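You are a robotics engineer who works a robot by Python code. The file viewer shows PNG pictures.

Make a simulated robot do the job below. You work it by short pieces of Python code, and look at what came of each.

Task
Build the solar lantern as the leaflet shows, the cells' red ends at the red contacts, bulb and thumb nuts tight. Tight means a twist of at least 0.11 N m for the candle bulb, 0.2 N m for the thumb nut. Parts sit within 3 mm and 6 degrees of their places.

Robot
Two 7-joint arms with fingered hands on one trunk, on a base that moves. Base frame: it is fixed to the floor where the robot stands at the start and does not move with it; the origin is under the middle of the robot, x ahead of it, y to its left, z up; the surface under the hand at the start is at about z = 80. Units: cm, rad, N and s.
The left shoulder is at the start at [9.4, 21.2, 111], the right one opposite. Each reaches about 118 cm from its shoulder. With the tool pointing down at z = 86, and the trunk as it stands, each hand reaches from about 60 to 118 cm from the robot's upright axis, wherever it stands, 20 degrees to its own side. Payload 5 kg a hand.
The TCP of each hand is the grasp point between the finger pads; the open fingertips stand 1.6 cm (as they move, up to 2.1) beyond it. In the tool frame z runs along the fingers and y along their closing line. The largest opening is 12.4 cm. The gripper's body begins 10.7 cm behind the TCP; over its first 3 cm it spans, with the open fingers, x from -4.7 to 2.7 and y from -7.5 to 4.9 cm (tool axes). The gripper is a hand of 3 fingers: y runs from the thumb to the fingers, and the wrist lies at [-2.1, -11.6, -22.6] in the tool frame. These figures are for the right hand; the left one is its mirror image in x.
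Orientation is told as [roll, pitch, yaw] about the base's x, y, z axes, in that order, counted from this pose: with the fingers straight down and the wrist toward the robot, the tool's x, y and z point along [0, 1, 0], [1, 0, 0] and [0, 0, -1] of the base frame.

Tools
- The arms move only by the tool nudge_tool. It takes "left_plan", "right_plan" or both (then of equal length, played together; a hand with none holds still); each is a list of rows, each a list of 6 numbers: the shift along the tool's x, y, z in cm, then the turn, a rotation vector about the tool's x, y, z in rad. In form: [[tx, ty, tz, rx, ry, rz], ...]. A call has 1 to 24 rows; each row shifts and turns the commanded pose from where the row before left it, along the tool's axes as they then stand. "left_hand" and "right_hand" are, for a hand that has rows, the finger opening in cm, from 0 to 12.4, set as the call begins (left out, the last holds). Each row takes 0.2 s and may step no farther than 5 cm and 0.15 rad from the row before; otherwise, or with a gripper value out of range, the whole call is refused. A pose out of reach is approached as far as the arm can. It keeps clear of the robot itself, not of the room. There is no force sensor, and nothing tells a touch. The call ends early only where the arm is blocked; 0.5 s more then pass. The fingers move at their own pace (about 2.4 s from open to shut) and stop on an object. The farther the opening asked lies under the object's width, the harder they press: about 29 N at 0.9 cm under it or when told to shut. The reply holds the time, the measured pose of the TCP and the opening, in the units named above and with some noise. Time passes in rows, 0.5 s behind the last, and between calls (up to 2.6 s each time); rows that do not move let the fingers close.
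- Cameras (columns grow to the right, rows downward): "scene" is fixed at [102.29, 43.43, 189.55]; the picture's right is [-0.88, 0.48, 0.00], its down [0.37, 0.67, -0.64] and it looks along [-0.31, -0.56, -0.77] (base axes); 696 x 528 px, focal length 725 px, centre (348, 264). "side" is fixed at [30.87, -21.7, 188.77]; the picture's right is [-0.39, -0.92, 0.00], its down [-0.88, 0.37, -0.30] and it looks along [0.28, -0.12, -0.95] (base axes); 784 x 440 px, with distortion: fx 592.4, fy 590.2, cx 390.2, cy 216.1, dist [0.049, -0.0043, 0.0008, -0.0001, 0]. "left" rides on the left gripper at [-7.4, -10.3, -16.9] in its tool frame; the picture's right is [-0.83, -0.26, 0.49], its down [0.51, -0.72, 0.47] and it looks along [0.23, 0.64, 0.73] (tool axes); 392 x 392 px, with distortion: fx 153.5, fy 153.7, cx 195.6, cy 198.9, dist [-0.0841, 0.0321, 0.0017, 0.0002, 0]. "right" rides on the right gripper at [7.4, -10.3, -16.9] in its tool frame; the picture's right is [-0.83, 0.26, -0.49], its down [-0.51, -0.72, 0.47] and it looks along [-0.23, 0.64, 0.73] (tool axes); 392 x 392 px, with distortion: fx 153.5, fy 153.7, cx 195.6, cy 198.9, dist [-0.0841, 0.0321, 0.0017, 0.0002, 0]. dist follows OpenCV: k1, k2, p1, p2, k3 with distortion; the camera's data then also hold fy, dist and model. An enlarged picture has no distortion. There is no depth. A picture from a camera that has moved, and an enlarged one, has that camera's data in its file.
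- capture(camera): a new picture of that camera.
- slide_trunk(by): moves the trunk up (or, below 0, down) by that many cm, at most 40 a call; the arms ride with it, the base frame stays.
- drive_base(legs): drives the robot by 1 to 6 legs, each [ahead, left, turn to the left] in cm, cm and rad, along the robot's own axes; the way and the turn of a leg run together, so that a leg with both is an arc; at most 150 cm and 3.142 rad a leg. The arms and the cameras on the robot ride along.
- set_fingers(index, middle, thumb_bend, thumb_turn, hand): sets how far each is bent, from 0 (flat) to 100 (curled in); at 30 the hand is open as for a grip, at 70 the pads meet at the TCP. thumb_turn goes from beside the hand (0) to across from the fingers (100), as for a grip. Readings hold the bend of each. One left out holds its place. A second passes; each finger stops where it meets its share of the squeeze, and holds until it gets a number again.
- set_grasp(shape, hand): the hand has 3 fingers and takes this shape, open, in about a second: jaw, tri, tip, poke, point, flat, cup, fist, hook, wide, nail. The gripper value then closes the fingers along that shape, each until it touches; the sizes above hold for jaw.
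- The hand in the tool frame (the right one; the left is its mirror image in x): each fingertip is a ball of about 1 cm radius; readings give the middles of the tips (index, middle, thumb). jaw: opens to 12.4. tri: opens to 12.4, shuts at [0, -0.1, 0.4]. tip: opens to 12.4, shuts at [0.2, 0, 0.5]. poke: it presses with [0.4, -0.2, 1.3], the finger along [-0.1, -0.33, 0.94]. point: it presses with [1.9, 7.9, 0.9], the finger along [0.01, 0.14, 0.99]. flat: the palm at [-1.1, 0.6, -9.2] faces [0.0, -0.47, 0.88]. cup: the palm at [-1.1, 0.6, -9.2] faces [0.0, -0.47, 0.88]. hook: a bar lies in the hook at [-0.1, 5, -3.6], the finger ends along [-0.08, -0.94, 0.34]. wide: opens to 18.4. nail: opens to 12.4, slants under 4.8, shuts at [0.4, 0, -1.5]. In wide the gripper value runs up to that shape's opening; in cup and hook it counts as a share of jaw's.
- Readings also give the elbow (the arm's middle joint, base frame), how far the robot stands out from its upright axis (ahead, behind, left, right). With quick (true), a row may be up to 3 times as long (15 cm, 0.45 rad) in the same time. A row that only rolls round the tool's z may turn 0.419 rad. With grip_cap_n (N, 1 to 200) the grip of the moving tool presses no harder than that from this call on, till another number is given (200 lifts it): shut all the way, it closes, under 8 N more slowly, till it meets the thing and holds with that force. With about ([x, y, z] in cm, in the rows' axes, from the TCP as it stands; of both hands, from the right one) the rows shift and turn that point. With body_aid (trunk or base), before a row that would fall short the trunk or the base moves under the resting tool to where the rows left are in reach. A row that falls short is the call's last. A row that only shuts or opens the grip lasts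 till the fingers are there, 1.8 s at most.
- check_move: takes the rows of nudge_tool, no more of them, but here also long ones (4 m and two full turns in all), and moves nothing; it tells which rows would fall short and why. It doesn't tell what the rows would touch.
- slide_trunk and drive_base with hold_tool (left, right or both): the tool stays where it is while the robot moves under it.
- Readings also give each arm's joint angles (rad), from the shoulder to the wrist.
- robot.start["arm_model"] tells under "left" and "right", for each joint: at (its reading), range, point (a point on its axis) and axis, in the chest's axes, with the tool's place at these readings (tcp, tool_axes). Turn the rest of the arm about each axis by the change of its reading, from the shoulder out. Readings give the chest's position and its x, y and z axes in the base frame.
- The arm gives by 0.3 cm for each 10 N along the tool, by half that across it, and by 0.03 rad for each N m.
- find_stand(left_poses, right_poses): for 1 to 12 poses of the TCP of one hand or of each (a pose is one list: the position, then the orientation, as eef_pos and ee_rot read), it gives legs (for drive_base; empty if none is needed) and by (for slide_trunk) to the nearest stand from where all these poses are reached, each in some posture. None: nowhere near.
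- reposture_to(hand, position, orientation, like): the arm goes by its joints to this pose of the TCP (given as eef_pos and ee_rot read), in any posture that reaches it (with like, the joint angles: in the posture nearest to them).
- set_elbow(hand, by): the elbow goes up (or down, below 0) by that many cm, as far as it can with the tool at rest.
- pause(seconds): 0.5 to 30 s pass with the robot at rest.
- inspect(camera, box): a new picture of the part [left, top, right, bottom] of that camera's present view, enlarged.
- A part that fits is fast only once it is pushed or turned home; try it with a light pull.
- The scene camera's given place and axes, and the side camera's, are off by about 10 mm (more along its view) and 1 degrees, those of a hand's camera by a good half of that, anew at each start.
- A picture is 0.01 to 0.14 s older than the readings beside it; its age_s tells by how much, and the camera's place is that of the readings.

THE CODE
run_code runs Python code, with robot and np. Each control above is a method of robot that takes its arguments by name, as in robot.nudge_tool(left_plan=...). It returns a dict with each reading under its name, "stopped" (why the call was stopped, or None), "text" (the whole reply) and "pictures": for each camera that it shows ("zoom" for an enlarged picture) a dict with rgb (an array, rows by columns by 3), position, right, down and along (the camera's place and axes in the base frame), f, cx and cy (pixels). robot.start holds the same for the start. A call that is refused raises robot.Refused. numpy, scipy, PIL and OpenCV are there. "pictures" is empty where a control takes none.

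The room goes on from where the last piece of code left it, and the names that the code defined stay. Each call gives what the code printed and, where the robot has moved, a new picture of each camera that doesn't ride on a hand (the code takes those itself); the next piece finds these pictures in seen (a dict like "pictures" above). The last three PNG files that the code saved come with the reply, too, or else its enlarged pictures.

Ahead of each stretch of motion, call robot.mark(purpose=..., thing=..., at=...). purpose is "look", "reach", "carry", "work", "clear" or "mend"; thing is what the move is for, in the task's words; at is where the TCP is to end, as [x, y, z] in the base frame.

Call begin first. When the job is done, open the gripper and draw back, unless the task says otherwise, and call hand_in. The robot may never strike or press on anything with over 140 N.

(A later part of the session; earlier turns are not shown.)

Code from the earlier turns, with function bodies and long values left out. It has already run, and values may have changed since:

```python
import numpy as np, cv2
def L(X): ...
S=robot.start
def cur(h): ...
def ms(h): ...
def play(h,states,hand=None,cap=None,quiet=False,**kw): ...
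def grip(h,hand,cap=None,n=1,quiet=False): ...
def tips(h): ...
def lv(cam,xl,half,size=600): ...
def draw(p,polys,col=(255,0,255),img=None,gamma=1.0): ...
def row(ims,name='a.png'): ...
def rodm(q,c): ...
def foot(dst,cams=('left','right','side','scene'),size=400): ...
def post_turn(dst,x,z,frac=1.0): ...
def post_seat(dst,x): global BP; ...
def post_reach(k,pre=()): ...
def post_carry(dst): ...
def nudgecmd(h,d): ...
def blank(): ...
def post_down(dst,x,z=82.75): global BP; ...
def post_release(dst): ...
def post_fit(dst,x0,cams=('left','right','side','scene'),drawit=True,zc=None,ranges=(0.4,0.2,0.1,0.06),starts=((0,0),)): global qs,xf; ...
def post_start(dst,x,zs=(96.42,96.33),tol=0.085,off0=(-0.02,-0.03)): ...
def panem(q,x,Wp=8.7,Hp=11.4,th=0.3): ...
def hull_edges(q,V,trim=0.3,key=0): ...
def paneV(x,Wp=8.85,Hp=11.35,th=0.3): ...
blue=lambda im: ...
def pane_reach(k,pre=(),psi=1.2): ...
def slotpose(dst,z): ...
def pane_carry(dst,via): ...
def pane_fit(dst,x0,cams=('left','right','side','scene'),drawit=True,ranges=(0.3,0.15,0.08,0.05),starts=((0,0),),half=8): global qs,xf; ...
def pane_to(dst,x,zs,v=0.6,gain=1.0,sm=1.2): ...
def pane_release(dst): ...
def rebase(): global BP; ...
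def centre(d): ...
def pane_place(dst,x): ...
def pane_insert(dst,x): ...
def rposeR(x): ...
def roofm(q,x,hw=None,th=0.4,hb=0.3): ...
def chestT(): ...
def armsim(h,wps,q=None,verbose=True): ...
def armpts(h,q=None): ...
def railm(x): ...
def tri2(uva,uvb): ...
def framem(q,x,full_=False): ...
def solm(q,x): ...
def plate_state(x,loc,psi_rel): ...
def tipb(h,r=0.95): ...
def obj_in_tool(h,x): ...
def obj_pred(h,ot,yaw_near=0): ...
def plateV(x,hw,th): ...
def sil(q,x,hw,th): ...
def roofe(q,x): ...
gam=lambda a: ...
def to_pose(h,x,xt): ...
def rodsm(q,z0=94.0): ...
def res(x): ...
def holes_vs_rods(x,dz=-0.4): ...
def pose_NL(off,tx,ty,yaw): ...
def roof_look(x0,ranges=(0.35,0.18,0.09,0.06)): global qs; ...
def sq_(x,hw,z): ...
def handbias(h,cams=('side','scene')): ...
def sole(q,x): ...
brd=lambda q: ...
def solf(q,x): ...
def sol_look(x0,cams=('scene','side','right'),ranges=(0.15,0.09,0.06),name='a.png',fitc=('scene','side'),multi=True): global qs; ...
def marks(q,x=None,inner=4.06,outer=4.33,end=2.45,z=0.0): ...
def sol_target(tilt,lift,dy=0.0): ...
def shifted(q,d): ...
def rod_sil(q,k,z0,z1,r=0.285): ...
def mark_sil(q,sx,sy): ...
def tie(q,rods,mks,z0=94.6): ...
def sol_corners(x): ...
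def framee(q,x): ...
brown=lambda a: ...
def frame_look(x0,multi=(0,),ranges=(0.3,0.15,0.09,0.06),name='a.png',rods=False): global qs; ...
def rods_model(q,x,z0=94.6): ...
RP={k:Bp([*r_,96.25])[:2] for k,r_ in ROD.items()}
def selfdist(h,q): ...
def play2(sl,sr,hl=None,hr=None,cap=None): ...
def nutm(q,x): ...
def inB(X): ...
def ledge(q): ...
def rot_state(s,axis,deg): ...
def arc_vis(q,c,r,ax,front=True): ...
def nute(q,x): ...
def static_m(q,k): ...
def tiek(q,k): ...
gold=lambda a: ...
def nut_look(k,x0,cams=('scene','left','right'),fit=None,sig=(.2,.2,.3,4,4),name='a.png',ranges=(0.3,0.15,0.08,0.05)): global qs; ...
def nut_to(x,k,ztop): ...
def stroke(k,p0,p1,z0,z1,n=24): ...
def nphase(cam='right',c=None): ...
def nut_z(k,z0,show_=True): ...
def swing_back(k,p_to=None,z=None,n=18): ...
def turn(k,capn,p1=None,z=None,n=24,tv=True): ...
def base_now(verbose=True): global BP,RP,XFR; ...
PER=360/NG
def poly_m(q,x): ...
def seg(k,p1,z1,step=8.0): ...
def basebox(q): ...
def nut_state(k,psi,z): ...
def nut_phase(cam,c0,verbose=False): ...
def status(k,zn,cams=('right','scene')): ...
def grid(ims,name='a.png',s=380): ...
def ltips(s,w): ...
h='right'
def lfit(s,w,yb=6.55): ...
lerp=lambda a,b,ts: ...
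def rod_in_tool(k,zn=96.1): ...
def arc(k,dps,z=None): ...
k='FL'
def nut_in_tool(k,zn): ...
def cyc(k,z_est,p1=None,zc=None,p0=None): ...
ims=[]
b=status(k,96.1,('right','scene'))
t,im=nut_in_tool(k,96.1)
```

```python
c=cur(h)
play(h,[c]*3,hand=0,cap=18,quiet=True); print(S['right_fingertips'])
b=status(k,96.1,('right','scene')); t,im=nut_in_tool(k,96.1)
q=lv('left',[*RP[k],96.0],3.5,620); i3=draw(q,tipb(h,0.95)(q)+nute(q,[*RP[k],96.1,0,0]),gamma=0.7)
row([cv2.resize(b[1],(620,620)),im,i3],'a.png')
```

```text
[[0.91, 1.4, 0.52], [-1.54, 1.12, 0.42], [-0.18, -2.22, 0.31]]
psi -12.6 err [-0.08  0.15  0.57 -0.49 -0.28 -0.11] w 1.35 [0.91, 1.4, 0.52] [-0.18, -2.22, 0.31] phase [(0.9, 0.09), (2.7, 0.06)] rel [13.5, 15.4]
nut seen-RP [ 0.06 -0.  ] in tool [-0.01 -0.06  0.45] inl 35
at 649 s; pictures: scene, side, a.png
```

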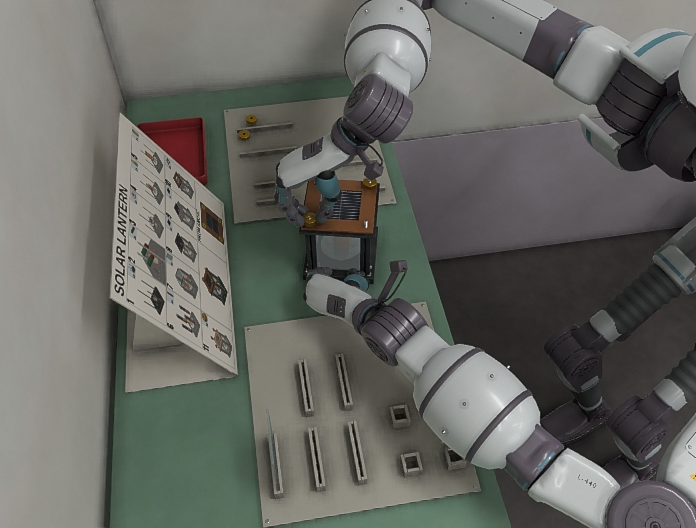

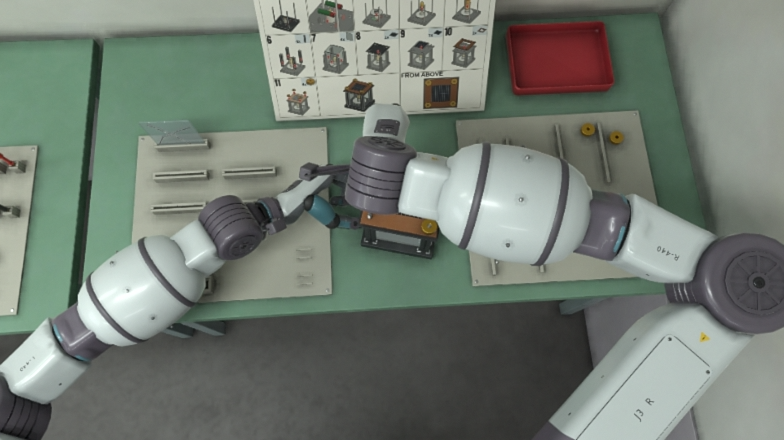

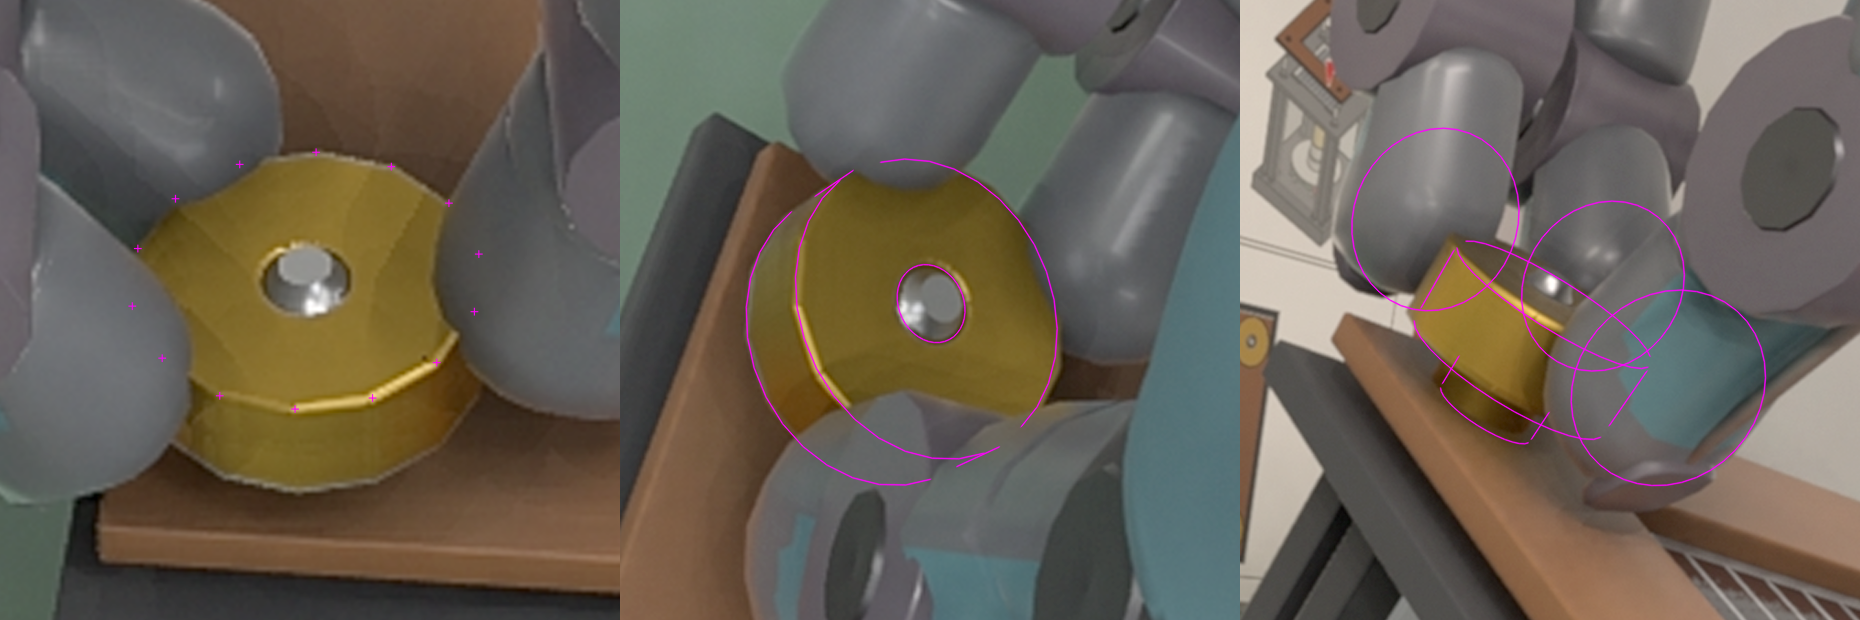

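```python
play(h,[c]*4,quiet=True); print(S['right_fingertips'])
b=status(k,96.1,('right','scene')); t,im=nut_in_tool(k,96.1)
row([cv2.resize(b[1],(620,620)),im],'a.png')
```

```text
[[0.9, 1.54, 0.39], [-1.54, 1.12, 0.42], [-0.09, -2.09, 0.33]]
psi -12.6 err [-0.13  0.18  0.52 -0.41 -0.28 -0.07] w 1.5 [0.9, 1.54, 0.39] [-0.09, -2.09, 0.33] phase [(0.9, 0.11), (3.1, 0.07)] rel [13.4, 15.7]
nut seen-RP [-0.04  0.08] in tool [ 0.04 -0.12  0.4 ] inl 36
at 650 s; pictures: scene, side, a.png
```

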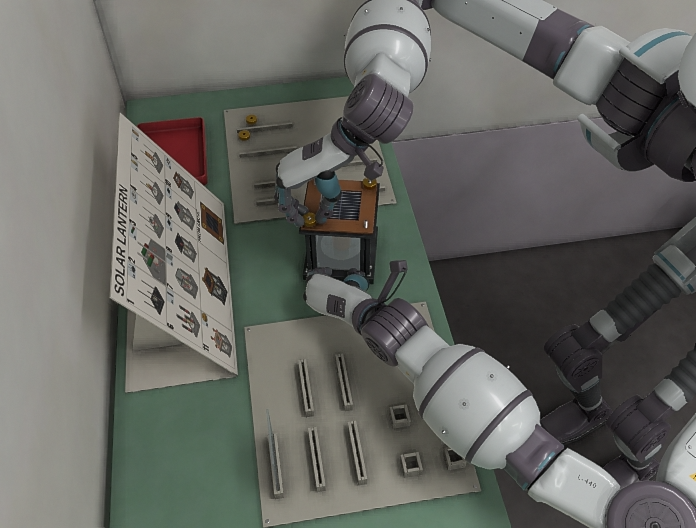

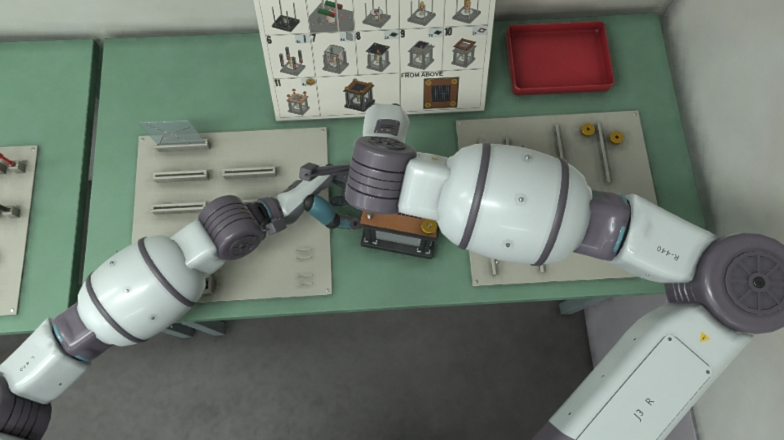

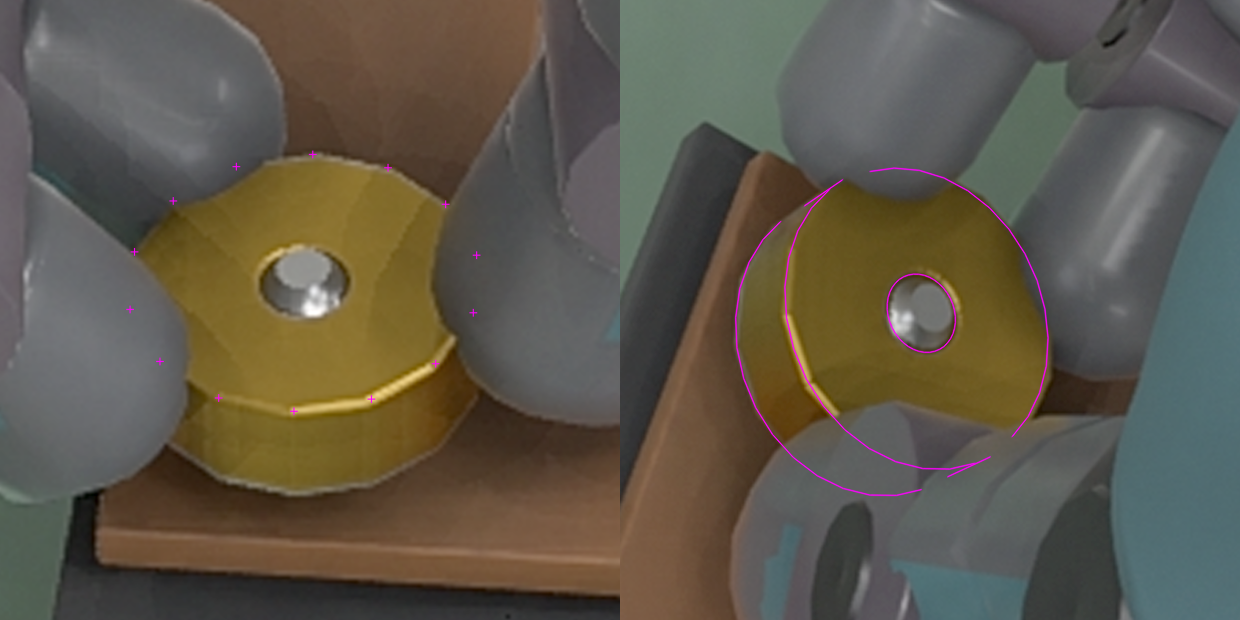

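```python
NTIP=np.array([-0.15,-0.1]); ERR=np.array([-0.05,0.15])
c=cur(h); st=stroke(k,c[3],30,c[2],96.15,7); st=[s+[0,0,u,0,0,0] for s,u in zip(st,(0.2,0.3,0.3,0.25,0.15,0.05,0))]
play(h,[c+[0,0,0.15,0,0,0],c+[0,0,0.25,0,0,0]]+st,hand=3.3,quick=True)
b0=status(k,96.1,('right','scene')); t,im=nut_in_tool(k,96.1); z,i0=nut_z(k,96.09)
row([cv2.resize(b0[1],(620,620)),im,i0],'a.png')
```

```text
right t 652.5 at [ 5.97  2.9  96.68 29.4   0.08 -0.24] err [ 0.09  0.19  0.53 -0.6   0.08 -0.24] w 3.41 bend [60.0, 60.0, 59.0, 100.0] stop None
psi 29.4 err [ 0.09  0.19  0.53 -0.6   0.08 -0.24] w 3.41 [0.9, 2.62, 0.53] [-0.02, -2.78, 0.26] phase [(2.1, 0.09), (2.4, 0.09)] rel [24.2, 24.5]
nut seen-RP [-0.02  0.01] in tool [-0.13 -0.25  0.58] inl 51
nut top z 96.097 dx 0.01 inl 57
at 653 s; pictures: scene, side, a.png
```

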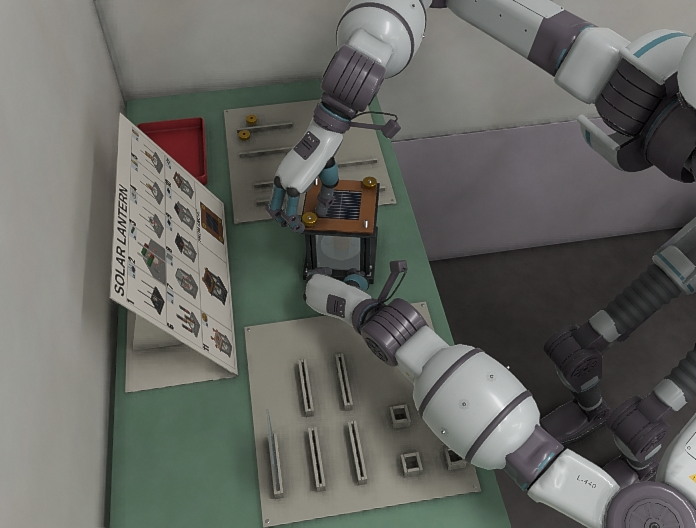

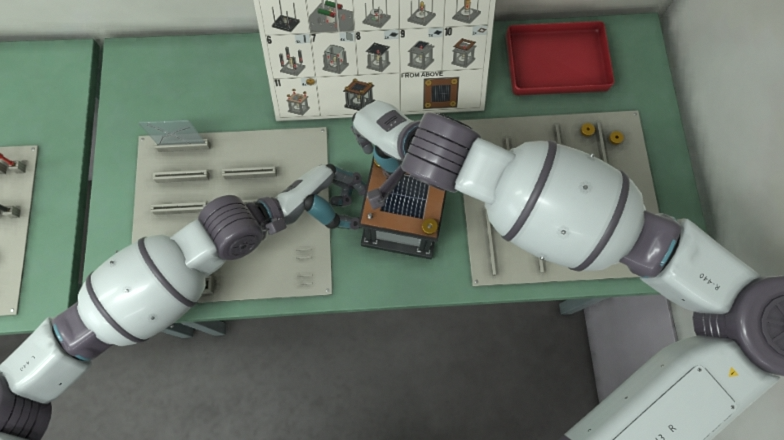

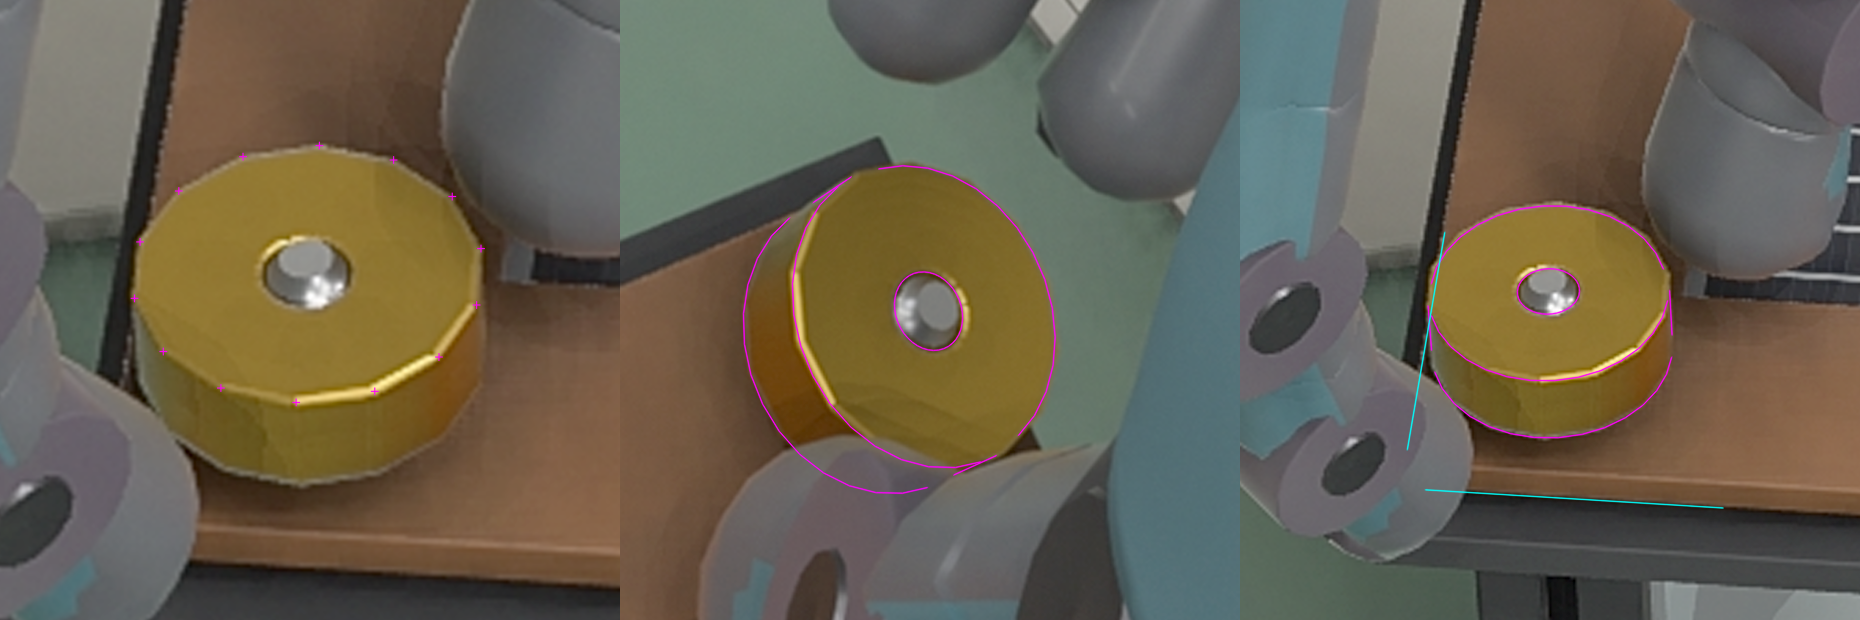

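```python
c=cur(h); a_=np.radians(c[3]); s=c+[-0.12*np.cos(a_),-0.12*np.sin(a_),-0.38,0,0,0]
play(h,[c+(s-c)*0.6,s])
t,im=nut_in_tool(k,96.1)
q=lv('left',[*RP[k],96.0],3.5,620); i3=draw(q,tipb(h,0.95)(q)+nute(q,[*RP[k],96.1,0,0]),gamma=0.7)
row([im,i3],'a.png')
```

```text
right t 653.2 at [ 5.85  2.94 96.22 29.33  0.11 -0.17] err [ 0.08  0.29  0.45 -0.67  0.11 -0.17] w 3.41 bend [60.0, 60.0, 59.0, 100.0] stop None
nut seen-RP [-0.   -0.02] in tool [-0.25 -0.17  0.12] inl 53
at 653 s; pictures: scene, side, a.png
```

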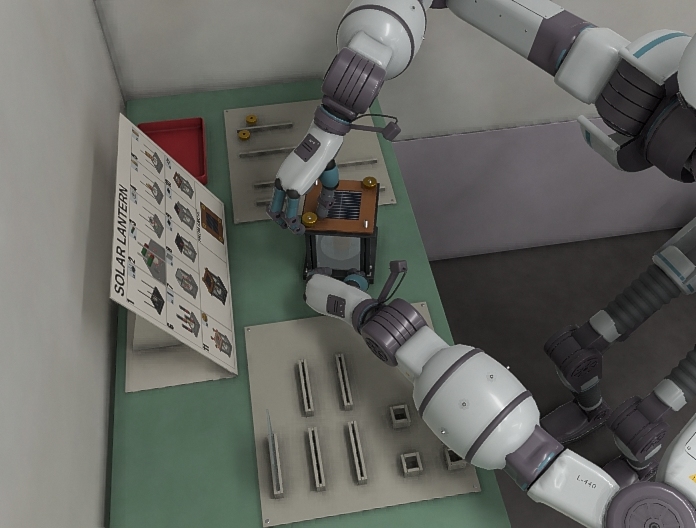

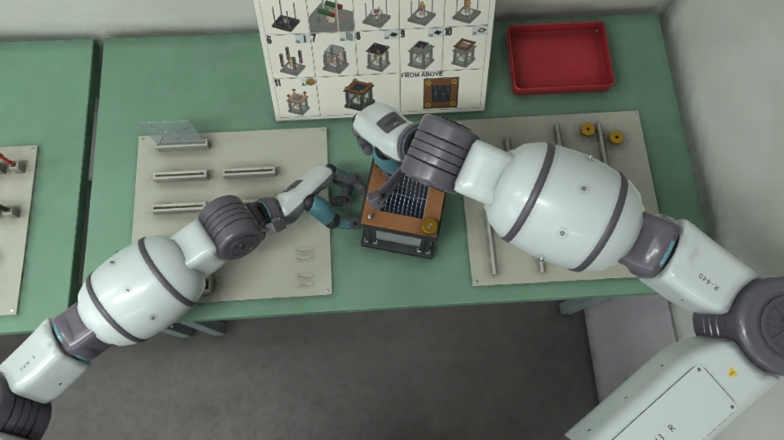

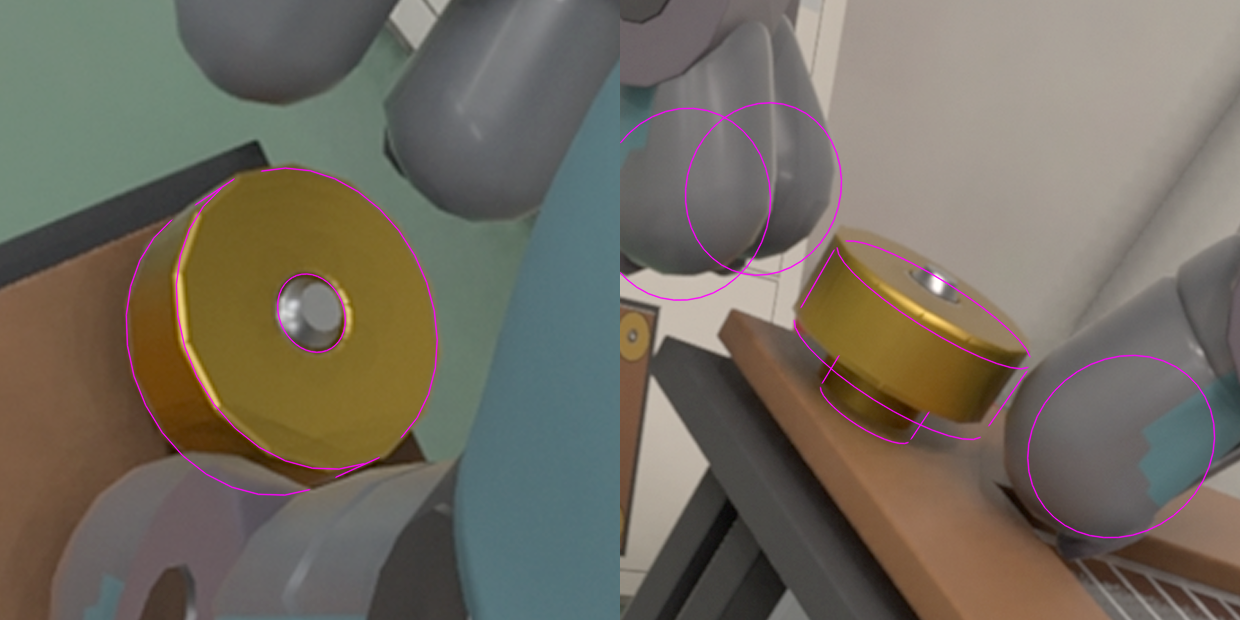

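```python
c=cur(h); s=c+[0.1*np.sin(a_),-0.1*np.cos(a_),0.15,0,0,0]
play(h,[s],quiet=True,hand=0,cap=18); grip(h,0,cap=18,quiet=True); print(S['right_fingertips'])
if S['right_fingertips'][2][1]<-2.15: play(h,[s]*2,quiet=True)
b=status(k,96.1,('right','scene')); t,im=nut_in_tool(k,96.1); print(S['right_fingertips'])
q=lv('left',[*RP[k],96.0],3.5,620); i3=draw(q,nute(q,[*RP[k],96.1,0,0]),gamma=0.7)
row([cv2.resize(b[1],(620,620)),im,i3],'a.png')
```

```text
[[0.77, 1.48, 0.4], [-1.61, 1.34, 0.43], [0.11, -2.18, 0.33]]
psi 29.1 err [ 0.07  0.28  0.52 -0.86  0.17 -0.17] w 1.49 [0.8, 1.54, 0.41] [0.16, -2.09, 0.44] phase [(1.2, 0.07), (4.3, 0.09)] rel [23.5, 0.9]
nut seen-RP [0.06 0.  ] in tool [-0.16 -0.1   0.34] inl 36
[[0.8, 1.54, 0.41], [-1.55, 1.17, 0.51], [0.16, -2.09, 0.44]]
at 655 s; pictures: scene, side, a.png
```

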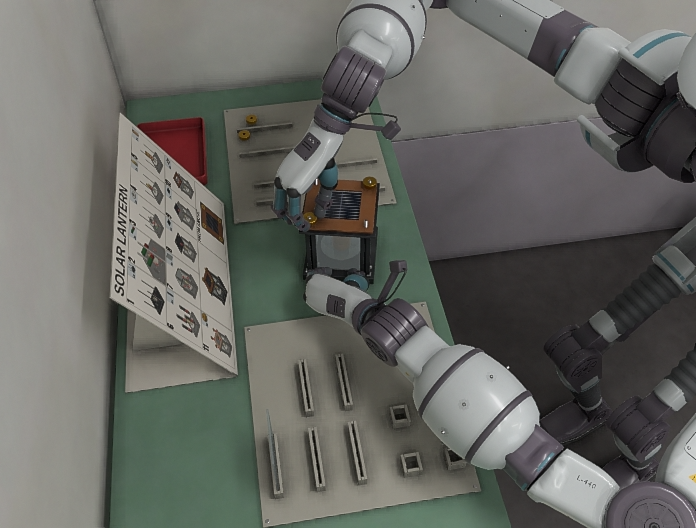

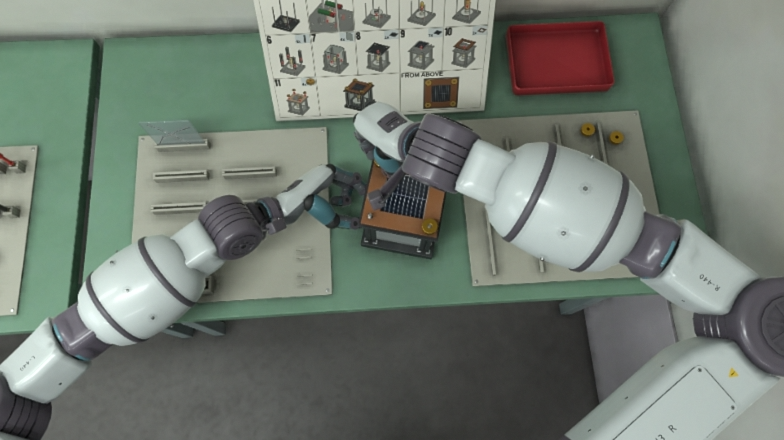

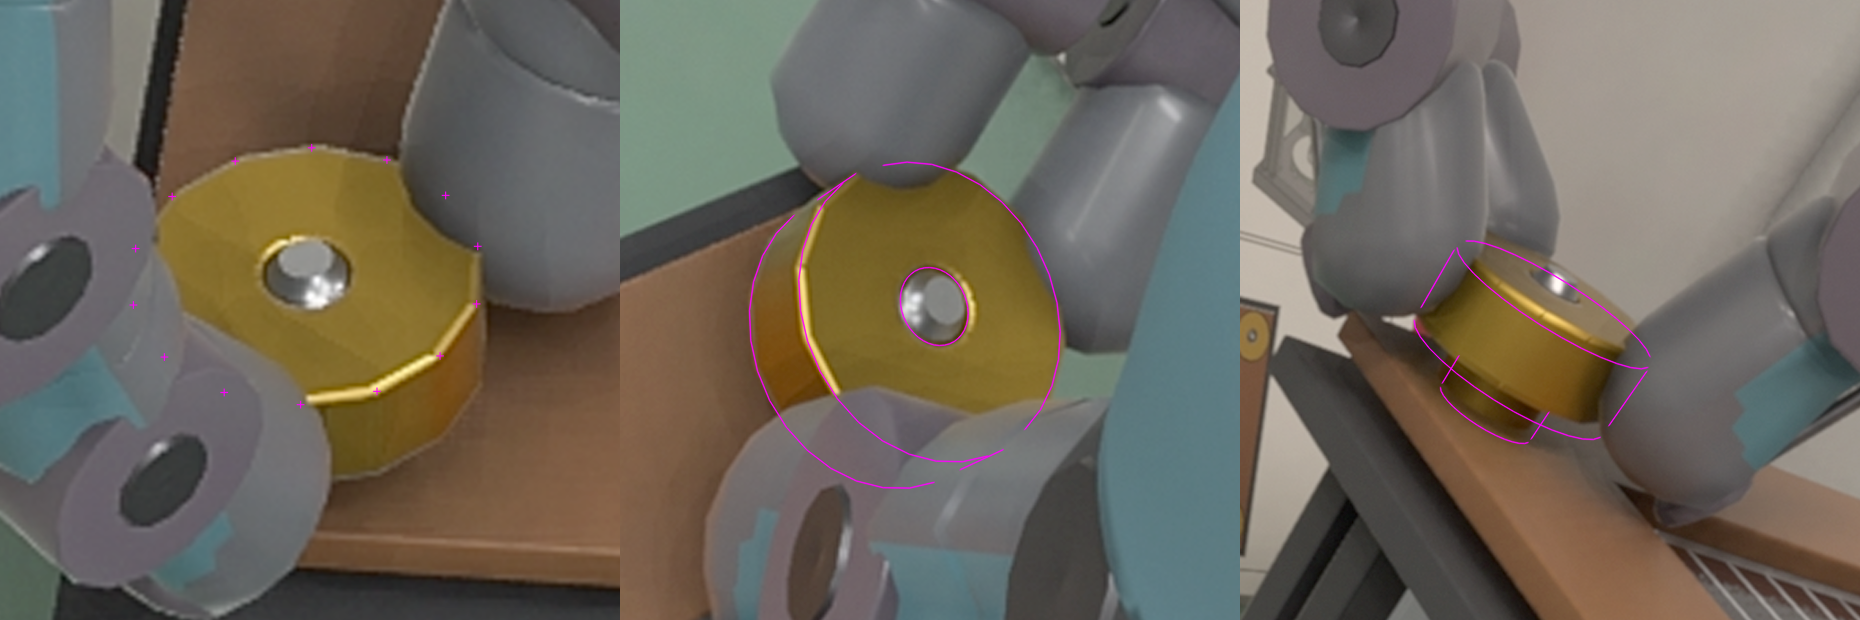

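```python
play(h,arc(k,[-8,-16,-24,-31]),quiet=True)
b=status(k,96.1,('right','scene')); t,im=nut_in_tool(k,96.1); print(S['right_fingertips'])
q=lv('left',[*RP[k],96.0],3.5,620); i3=draw(q,nute(q,[*RP[k],96.1,0,0]),gamma=0.7)
row([cv2.resize(b[1],(620,620)),im,i3],'a.png')
```

```text
psi -1.7 err [-0.07  0.42  0.49 -0.66  0.24 -0.11] w 1.5 [0.94, 1.28, 0.44] [-0.1, -2.09, 0.27] phase [(16.8, 0.09), (16.6, 0.09)] rel [18.5, 18.3]
nut seen-RP [-0.   -0.07] in tool [-0.3  -0.06  0.31] inl 34
[[0.94, 1.28, 0.44], [-1.55, 1.17, 0.51], [-0.1, -2.09, 0.27]]
at 657 s; pictures: scene, side, a.png
```

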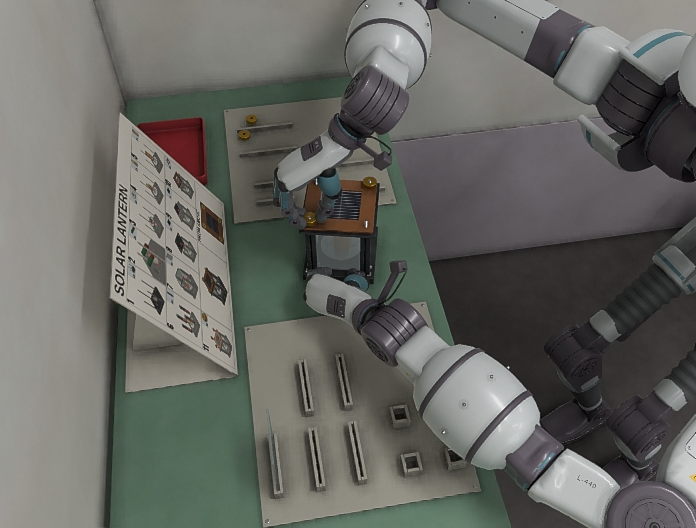

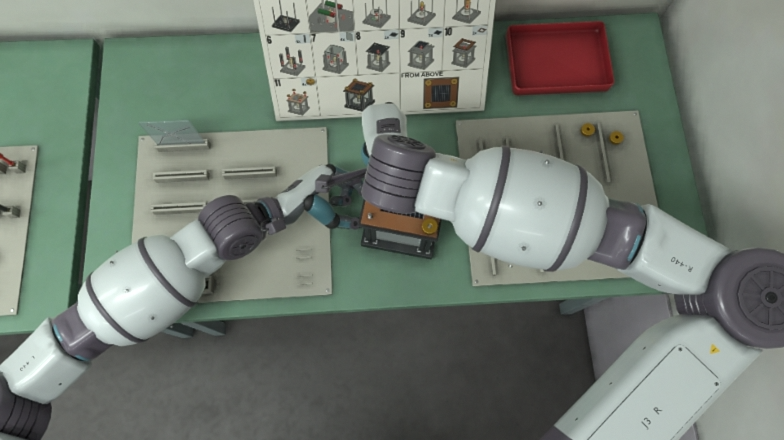

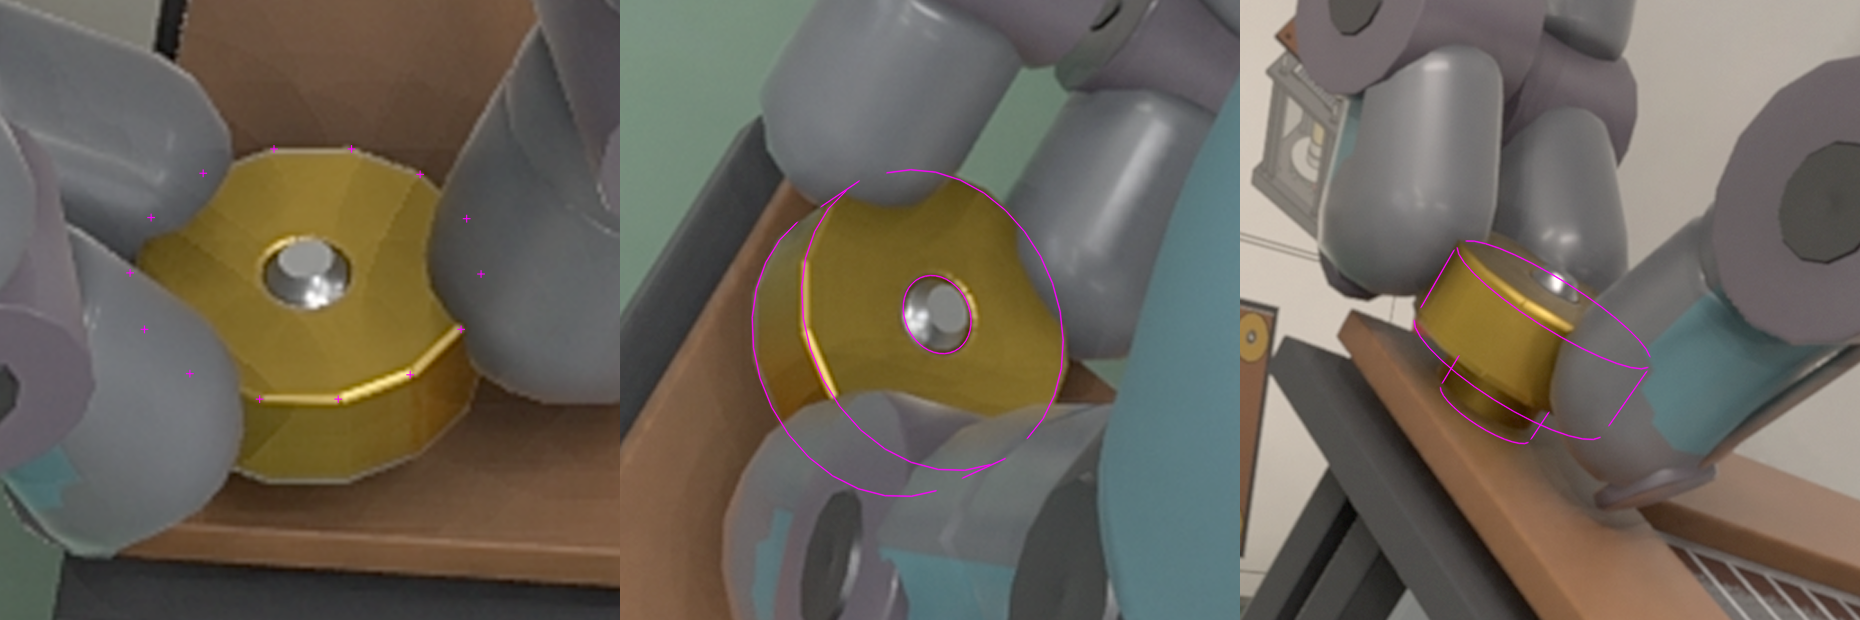

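```python
play(h,arc(k,[-8,-16]),quiet=True)
b=status(k,96.1,('right','scene')); t,im=nut_in_tool(k,96.1); print(S['right_fingertips']); base_now()
q=lv('left',[*RP[k],96.0],3.5,620); i3=draw(q,nute(q,[*RP[k],96.1,0,0]),gamma=0.7)
row([cv2.resize(b[1],(620,620)),im,i3],'a.png')
```

```text
psi -17.5 err [-0.02  0.43  0.52 -0.47 -0.02 -0.3 ] w 1.48 [0.94, 1.28, 0.44] [-0.1, -2.09, 0.27] phase [(1.6, 0.08), (4.0, 0.11)] rel [19.1, 21.5]
nut seen-RP [ 0.07 -0.15] in tool [-0.35  0.01  0.34] inl 34
[[0.94, 1.28, 0.44], [-1.55, 1.17, 0.51], [-0.1, -2.09, 0.27]]
BP [ -0.19  -1.06 -13.55] 135 frame [ -0.15  -1.09 -13.53]
at 657 s; pictures: scene, side, a.png
```

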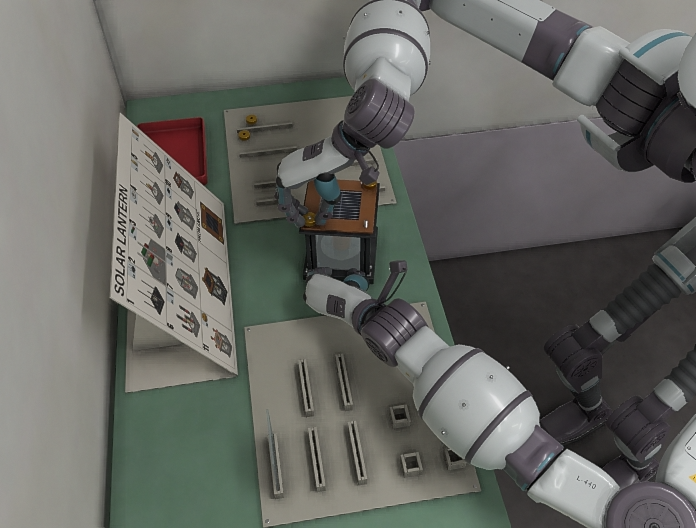

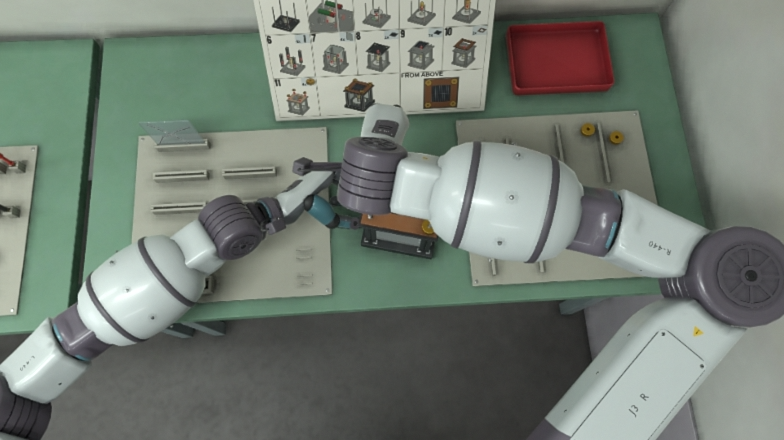

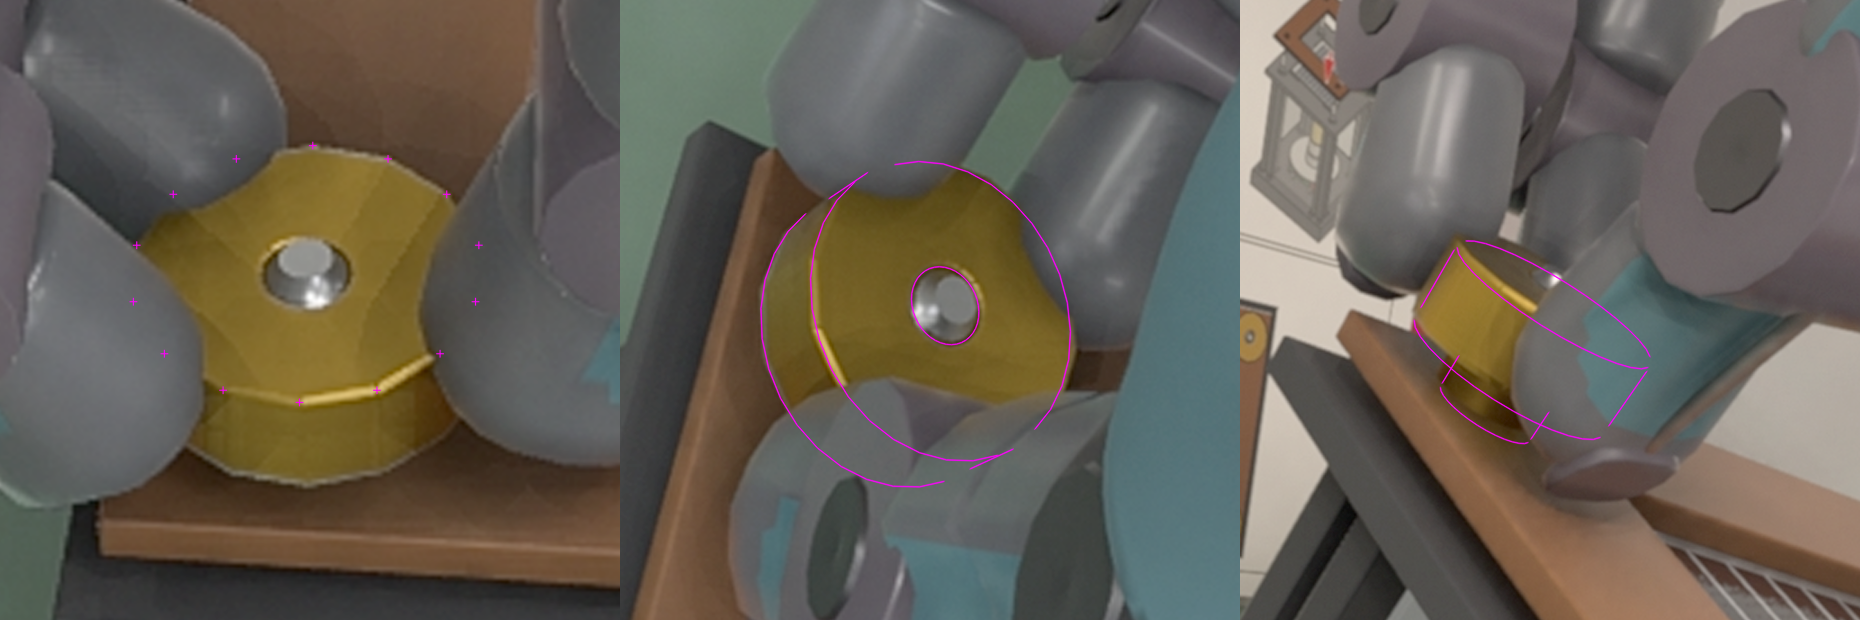

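```python
def phase_now(k,cams=('right','scene'),zn=96.1):
    rs=[nut_phase(cm,np.array([*RP[k],zn])) for cm in cams]
    zz=sum(r[1]**2*np.exp(2j*np.pi*r[0]/PER) for r in rs); ph=np.angle(zz)/(2*np.pi)*PER%PER
    m=ms(h); c=cur(h); print('psi %.1f ph %.1f'%(m[3],ph),[(round(float(r[0]),1),round(float(r[1]),2)) for r in rs],'err',(m-c)[:4].round(2),S['right_fingertips'])
    return ph,[r[2] for r in rs]
def wrapd(a,b):   # clockwise advance from a to b, in -4..21.7
    return (a-b+4)%PER-4
ph,_=phase_now(k); ims=[]
for i in range(3):
    play(h,arc(k,[-8,-16]),quiet=True)
    p2,im=phase_now(k); ims.append(im); d=wrapd(ph,p2); ph=p2; print('   advance %.1f'%d)
    if d<9 or ms(h)[2]>96.62: break
t,im=nut_in_tool(k,96.1); grid(ims,'a.png',s=460)
```

```text
psi -17.5 ph 3.7 [(3.2, 0.1), (4.2, 0.1)] err [-0.02  0.43  0.52 -0.47] [[0.94, 1.28, 0.44], [-1.55, 1.17, 0.51], [-0.1, -2.09, 0.27]]
psi -33.1 ph 14.4 [(15.0, 0.05), (14.2, 0.08)] err [ 0.02  0.39  0.53 -0.14] [[0.94, 1.28, 0.44], [-1.55, 1.17, 0.51], [-0.1, -2.09, 0.27]]
   advance 15.0
psi -49.5 ph 1.7 [(4.7, 0.04), (0.6, 0.07)] err [ 0.14  0.46  0.51 -0.49] [[0.94, 1.28, 0.44], [-1.55, 1.17, 0.51], [-0.03, -2.22, 0.33]]
   advance 12.7
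psi -65.4 ph 14.3 [(15.7, 0.04), (14.3, 0.16)] err [ 0.18  0.38  0.48 -0.36] [[0.94, 1.28, 0.44], [-1.61, 1.28, 0.51], [-0.1, -2.15, 0.29]]
   advance 13.1
nut seen-RP [-0.06 -0.18] in tool [-0.41 -0.02  0.3 ] inl 30
at 660 s; pictures: scene, side, a.png
```

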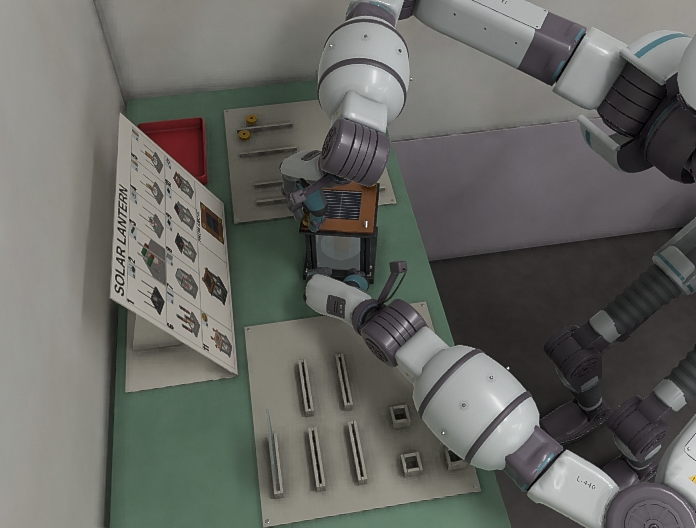

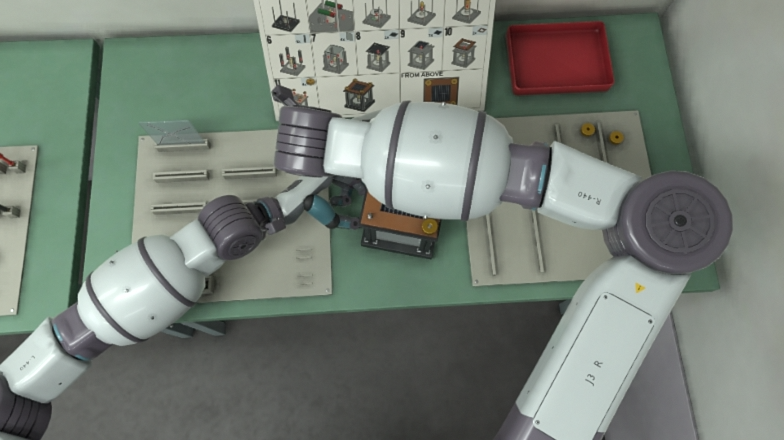

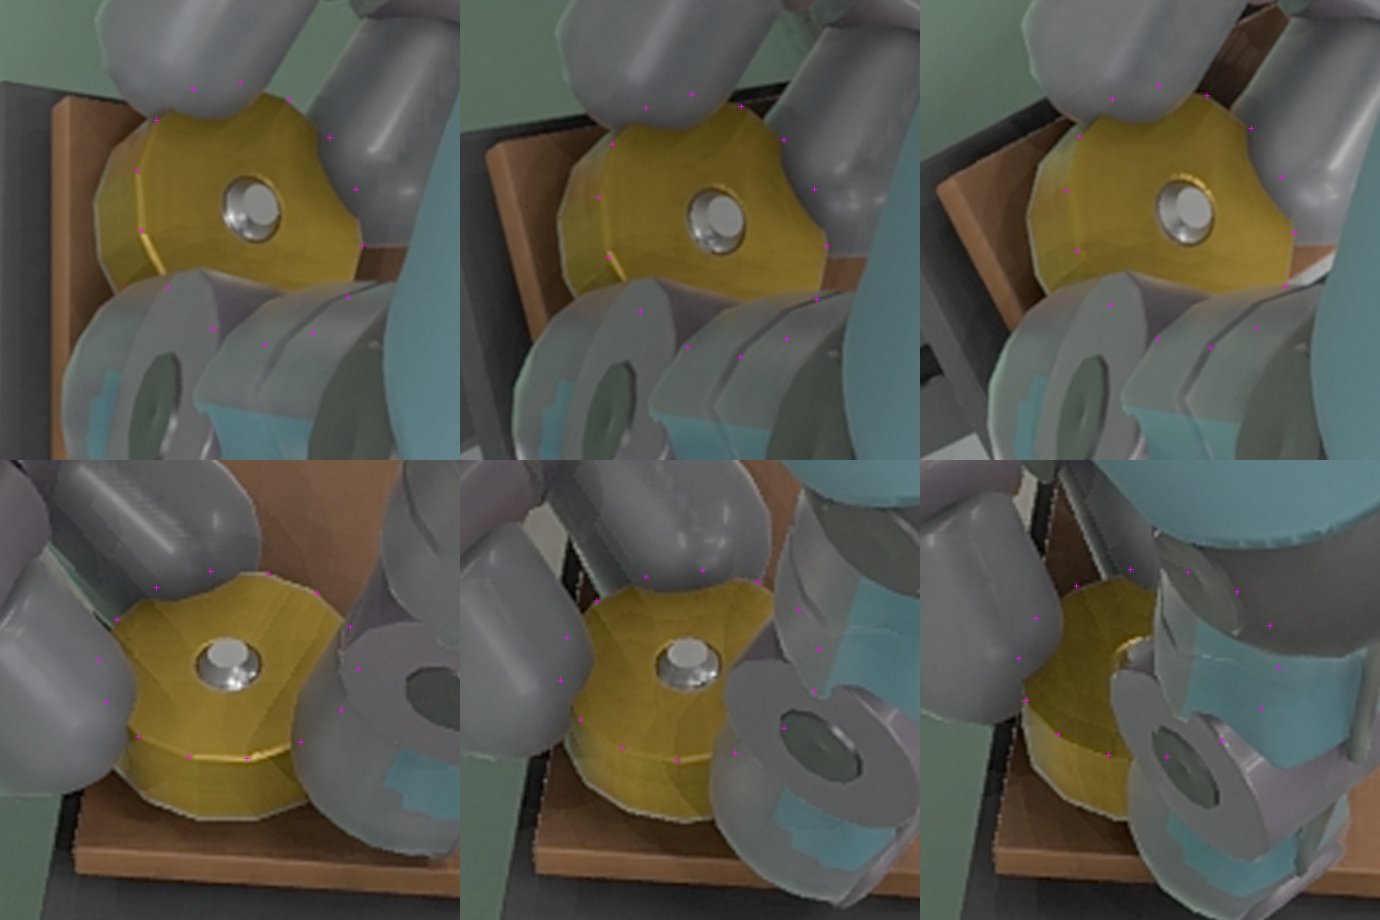

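```python
NTIP=np.array([-0.1,-0.1]); ERR=np.array([-0.03,0.27])
swing_back(k,200,95.92)
base_now()
z,i0=nut_z(k,96.07); zr,ir=nut_z('NR',96.08); ph,im=phase_now(k); t,it=nut_in_tool(k,96.07)
row([i0,ir,it],'a.png')
```

```text
right t 665.4 at [  5.73   2.44  96.37 199.2   -0.09   0.15] err [ 0.11  0.2   0.45 -0.8  -0.09  0.15] w 3.75 bend [57.0, 58.0, 57.0, 100.0] stop None
BP [ -0.19  -1.06 -13.56] 168 frame [ -0.16  -1.11 -13.64]
nut top z 96.054 dx 0.00 inl 57
nut top z 96.083 dx -0.03 inl 55
psi 199.2 ph 15.8 [(16.3, 0.09), (15.5, 0.13)] err [ 0.11  0.2   0.45 -0.8 ] [[0.95, 2.85, 0.46], [-1.6, 2.84, 0.5], [-0.03, -2.95, 0.44]]
nut seen-RP [-0.14  0.12] in tool [-0.3  -0.07  0.3 ] inl 46
at 665 s; pictures: scene, side, a.png
```

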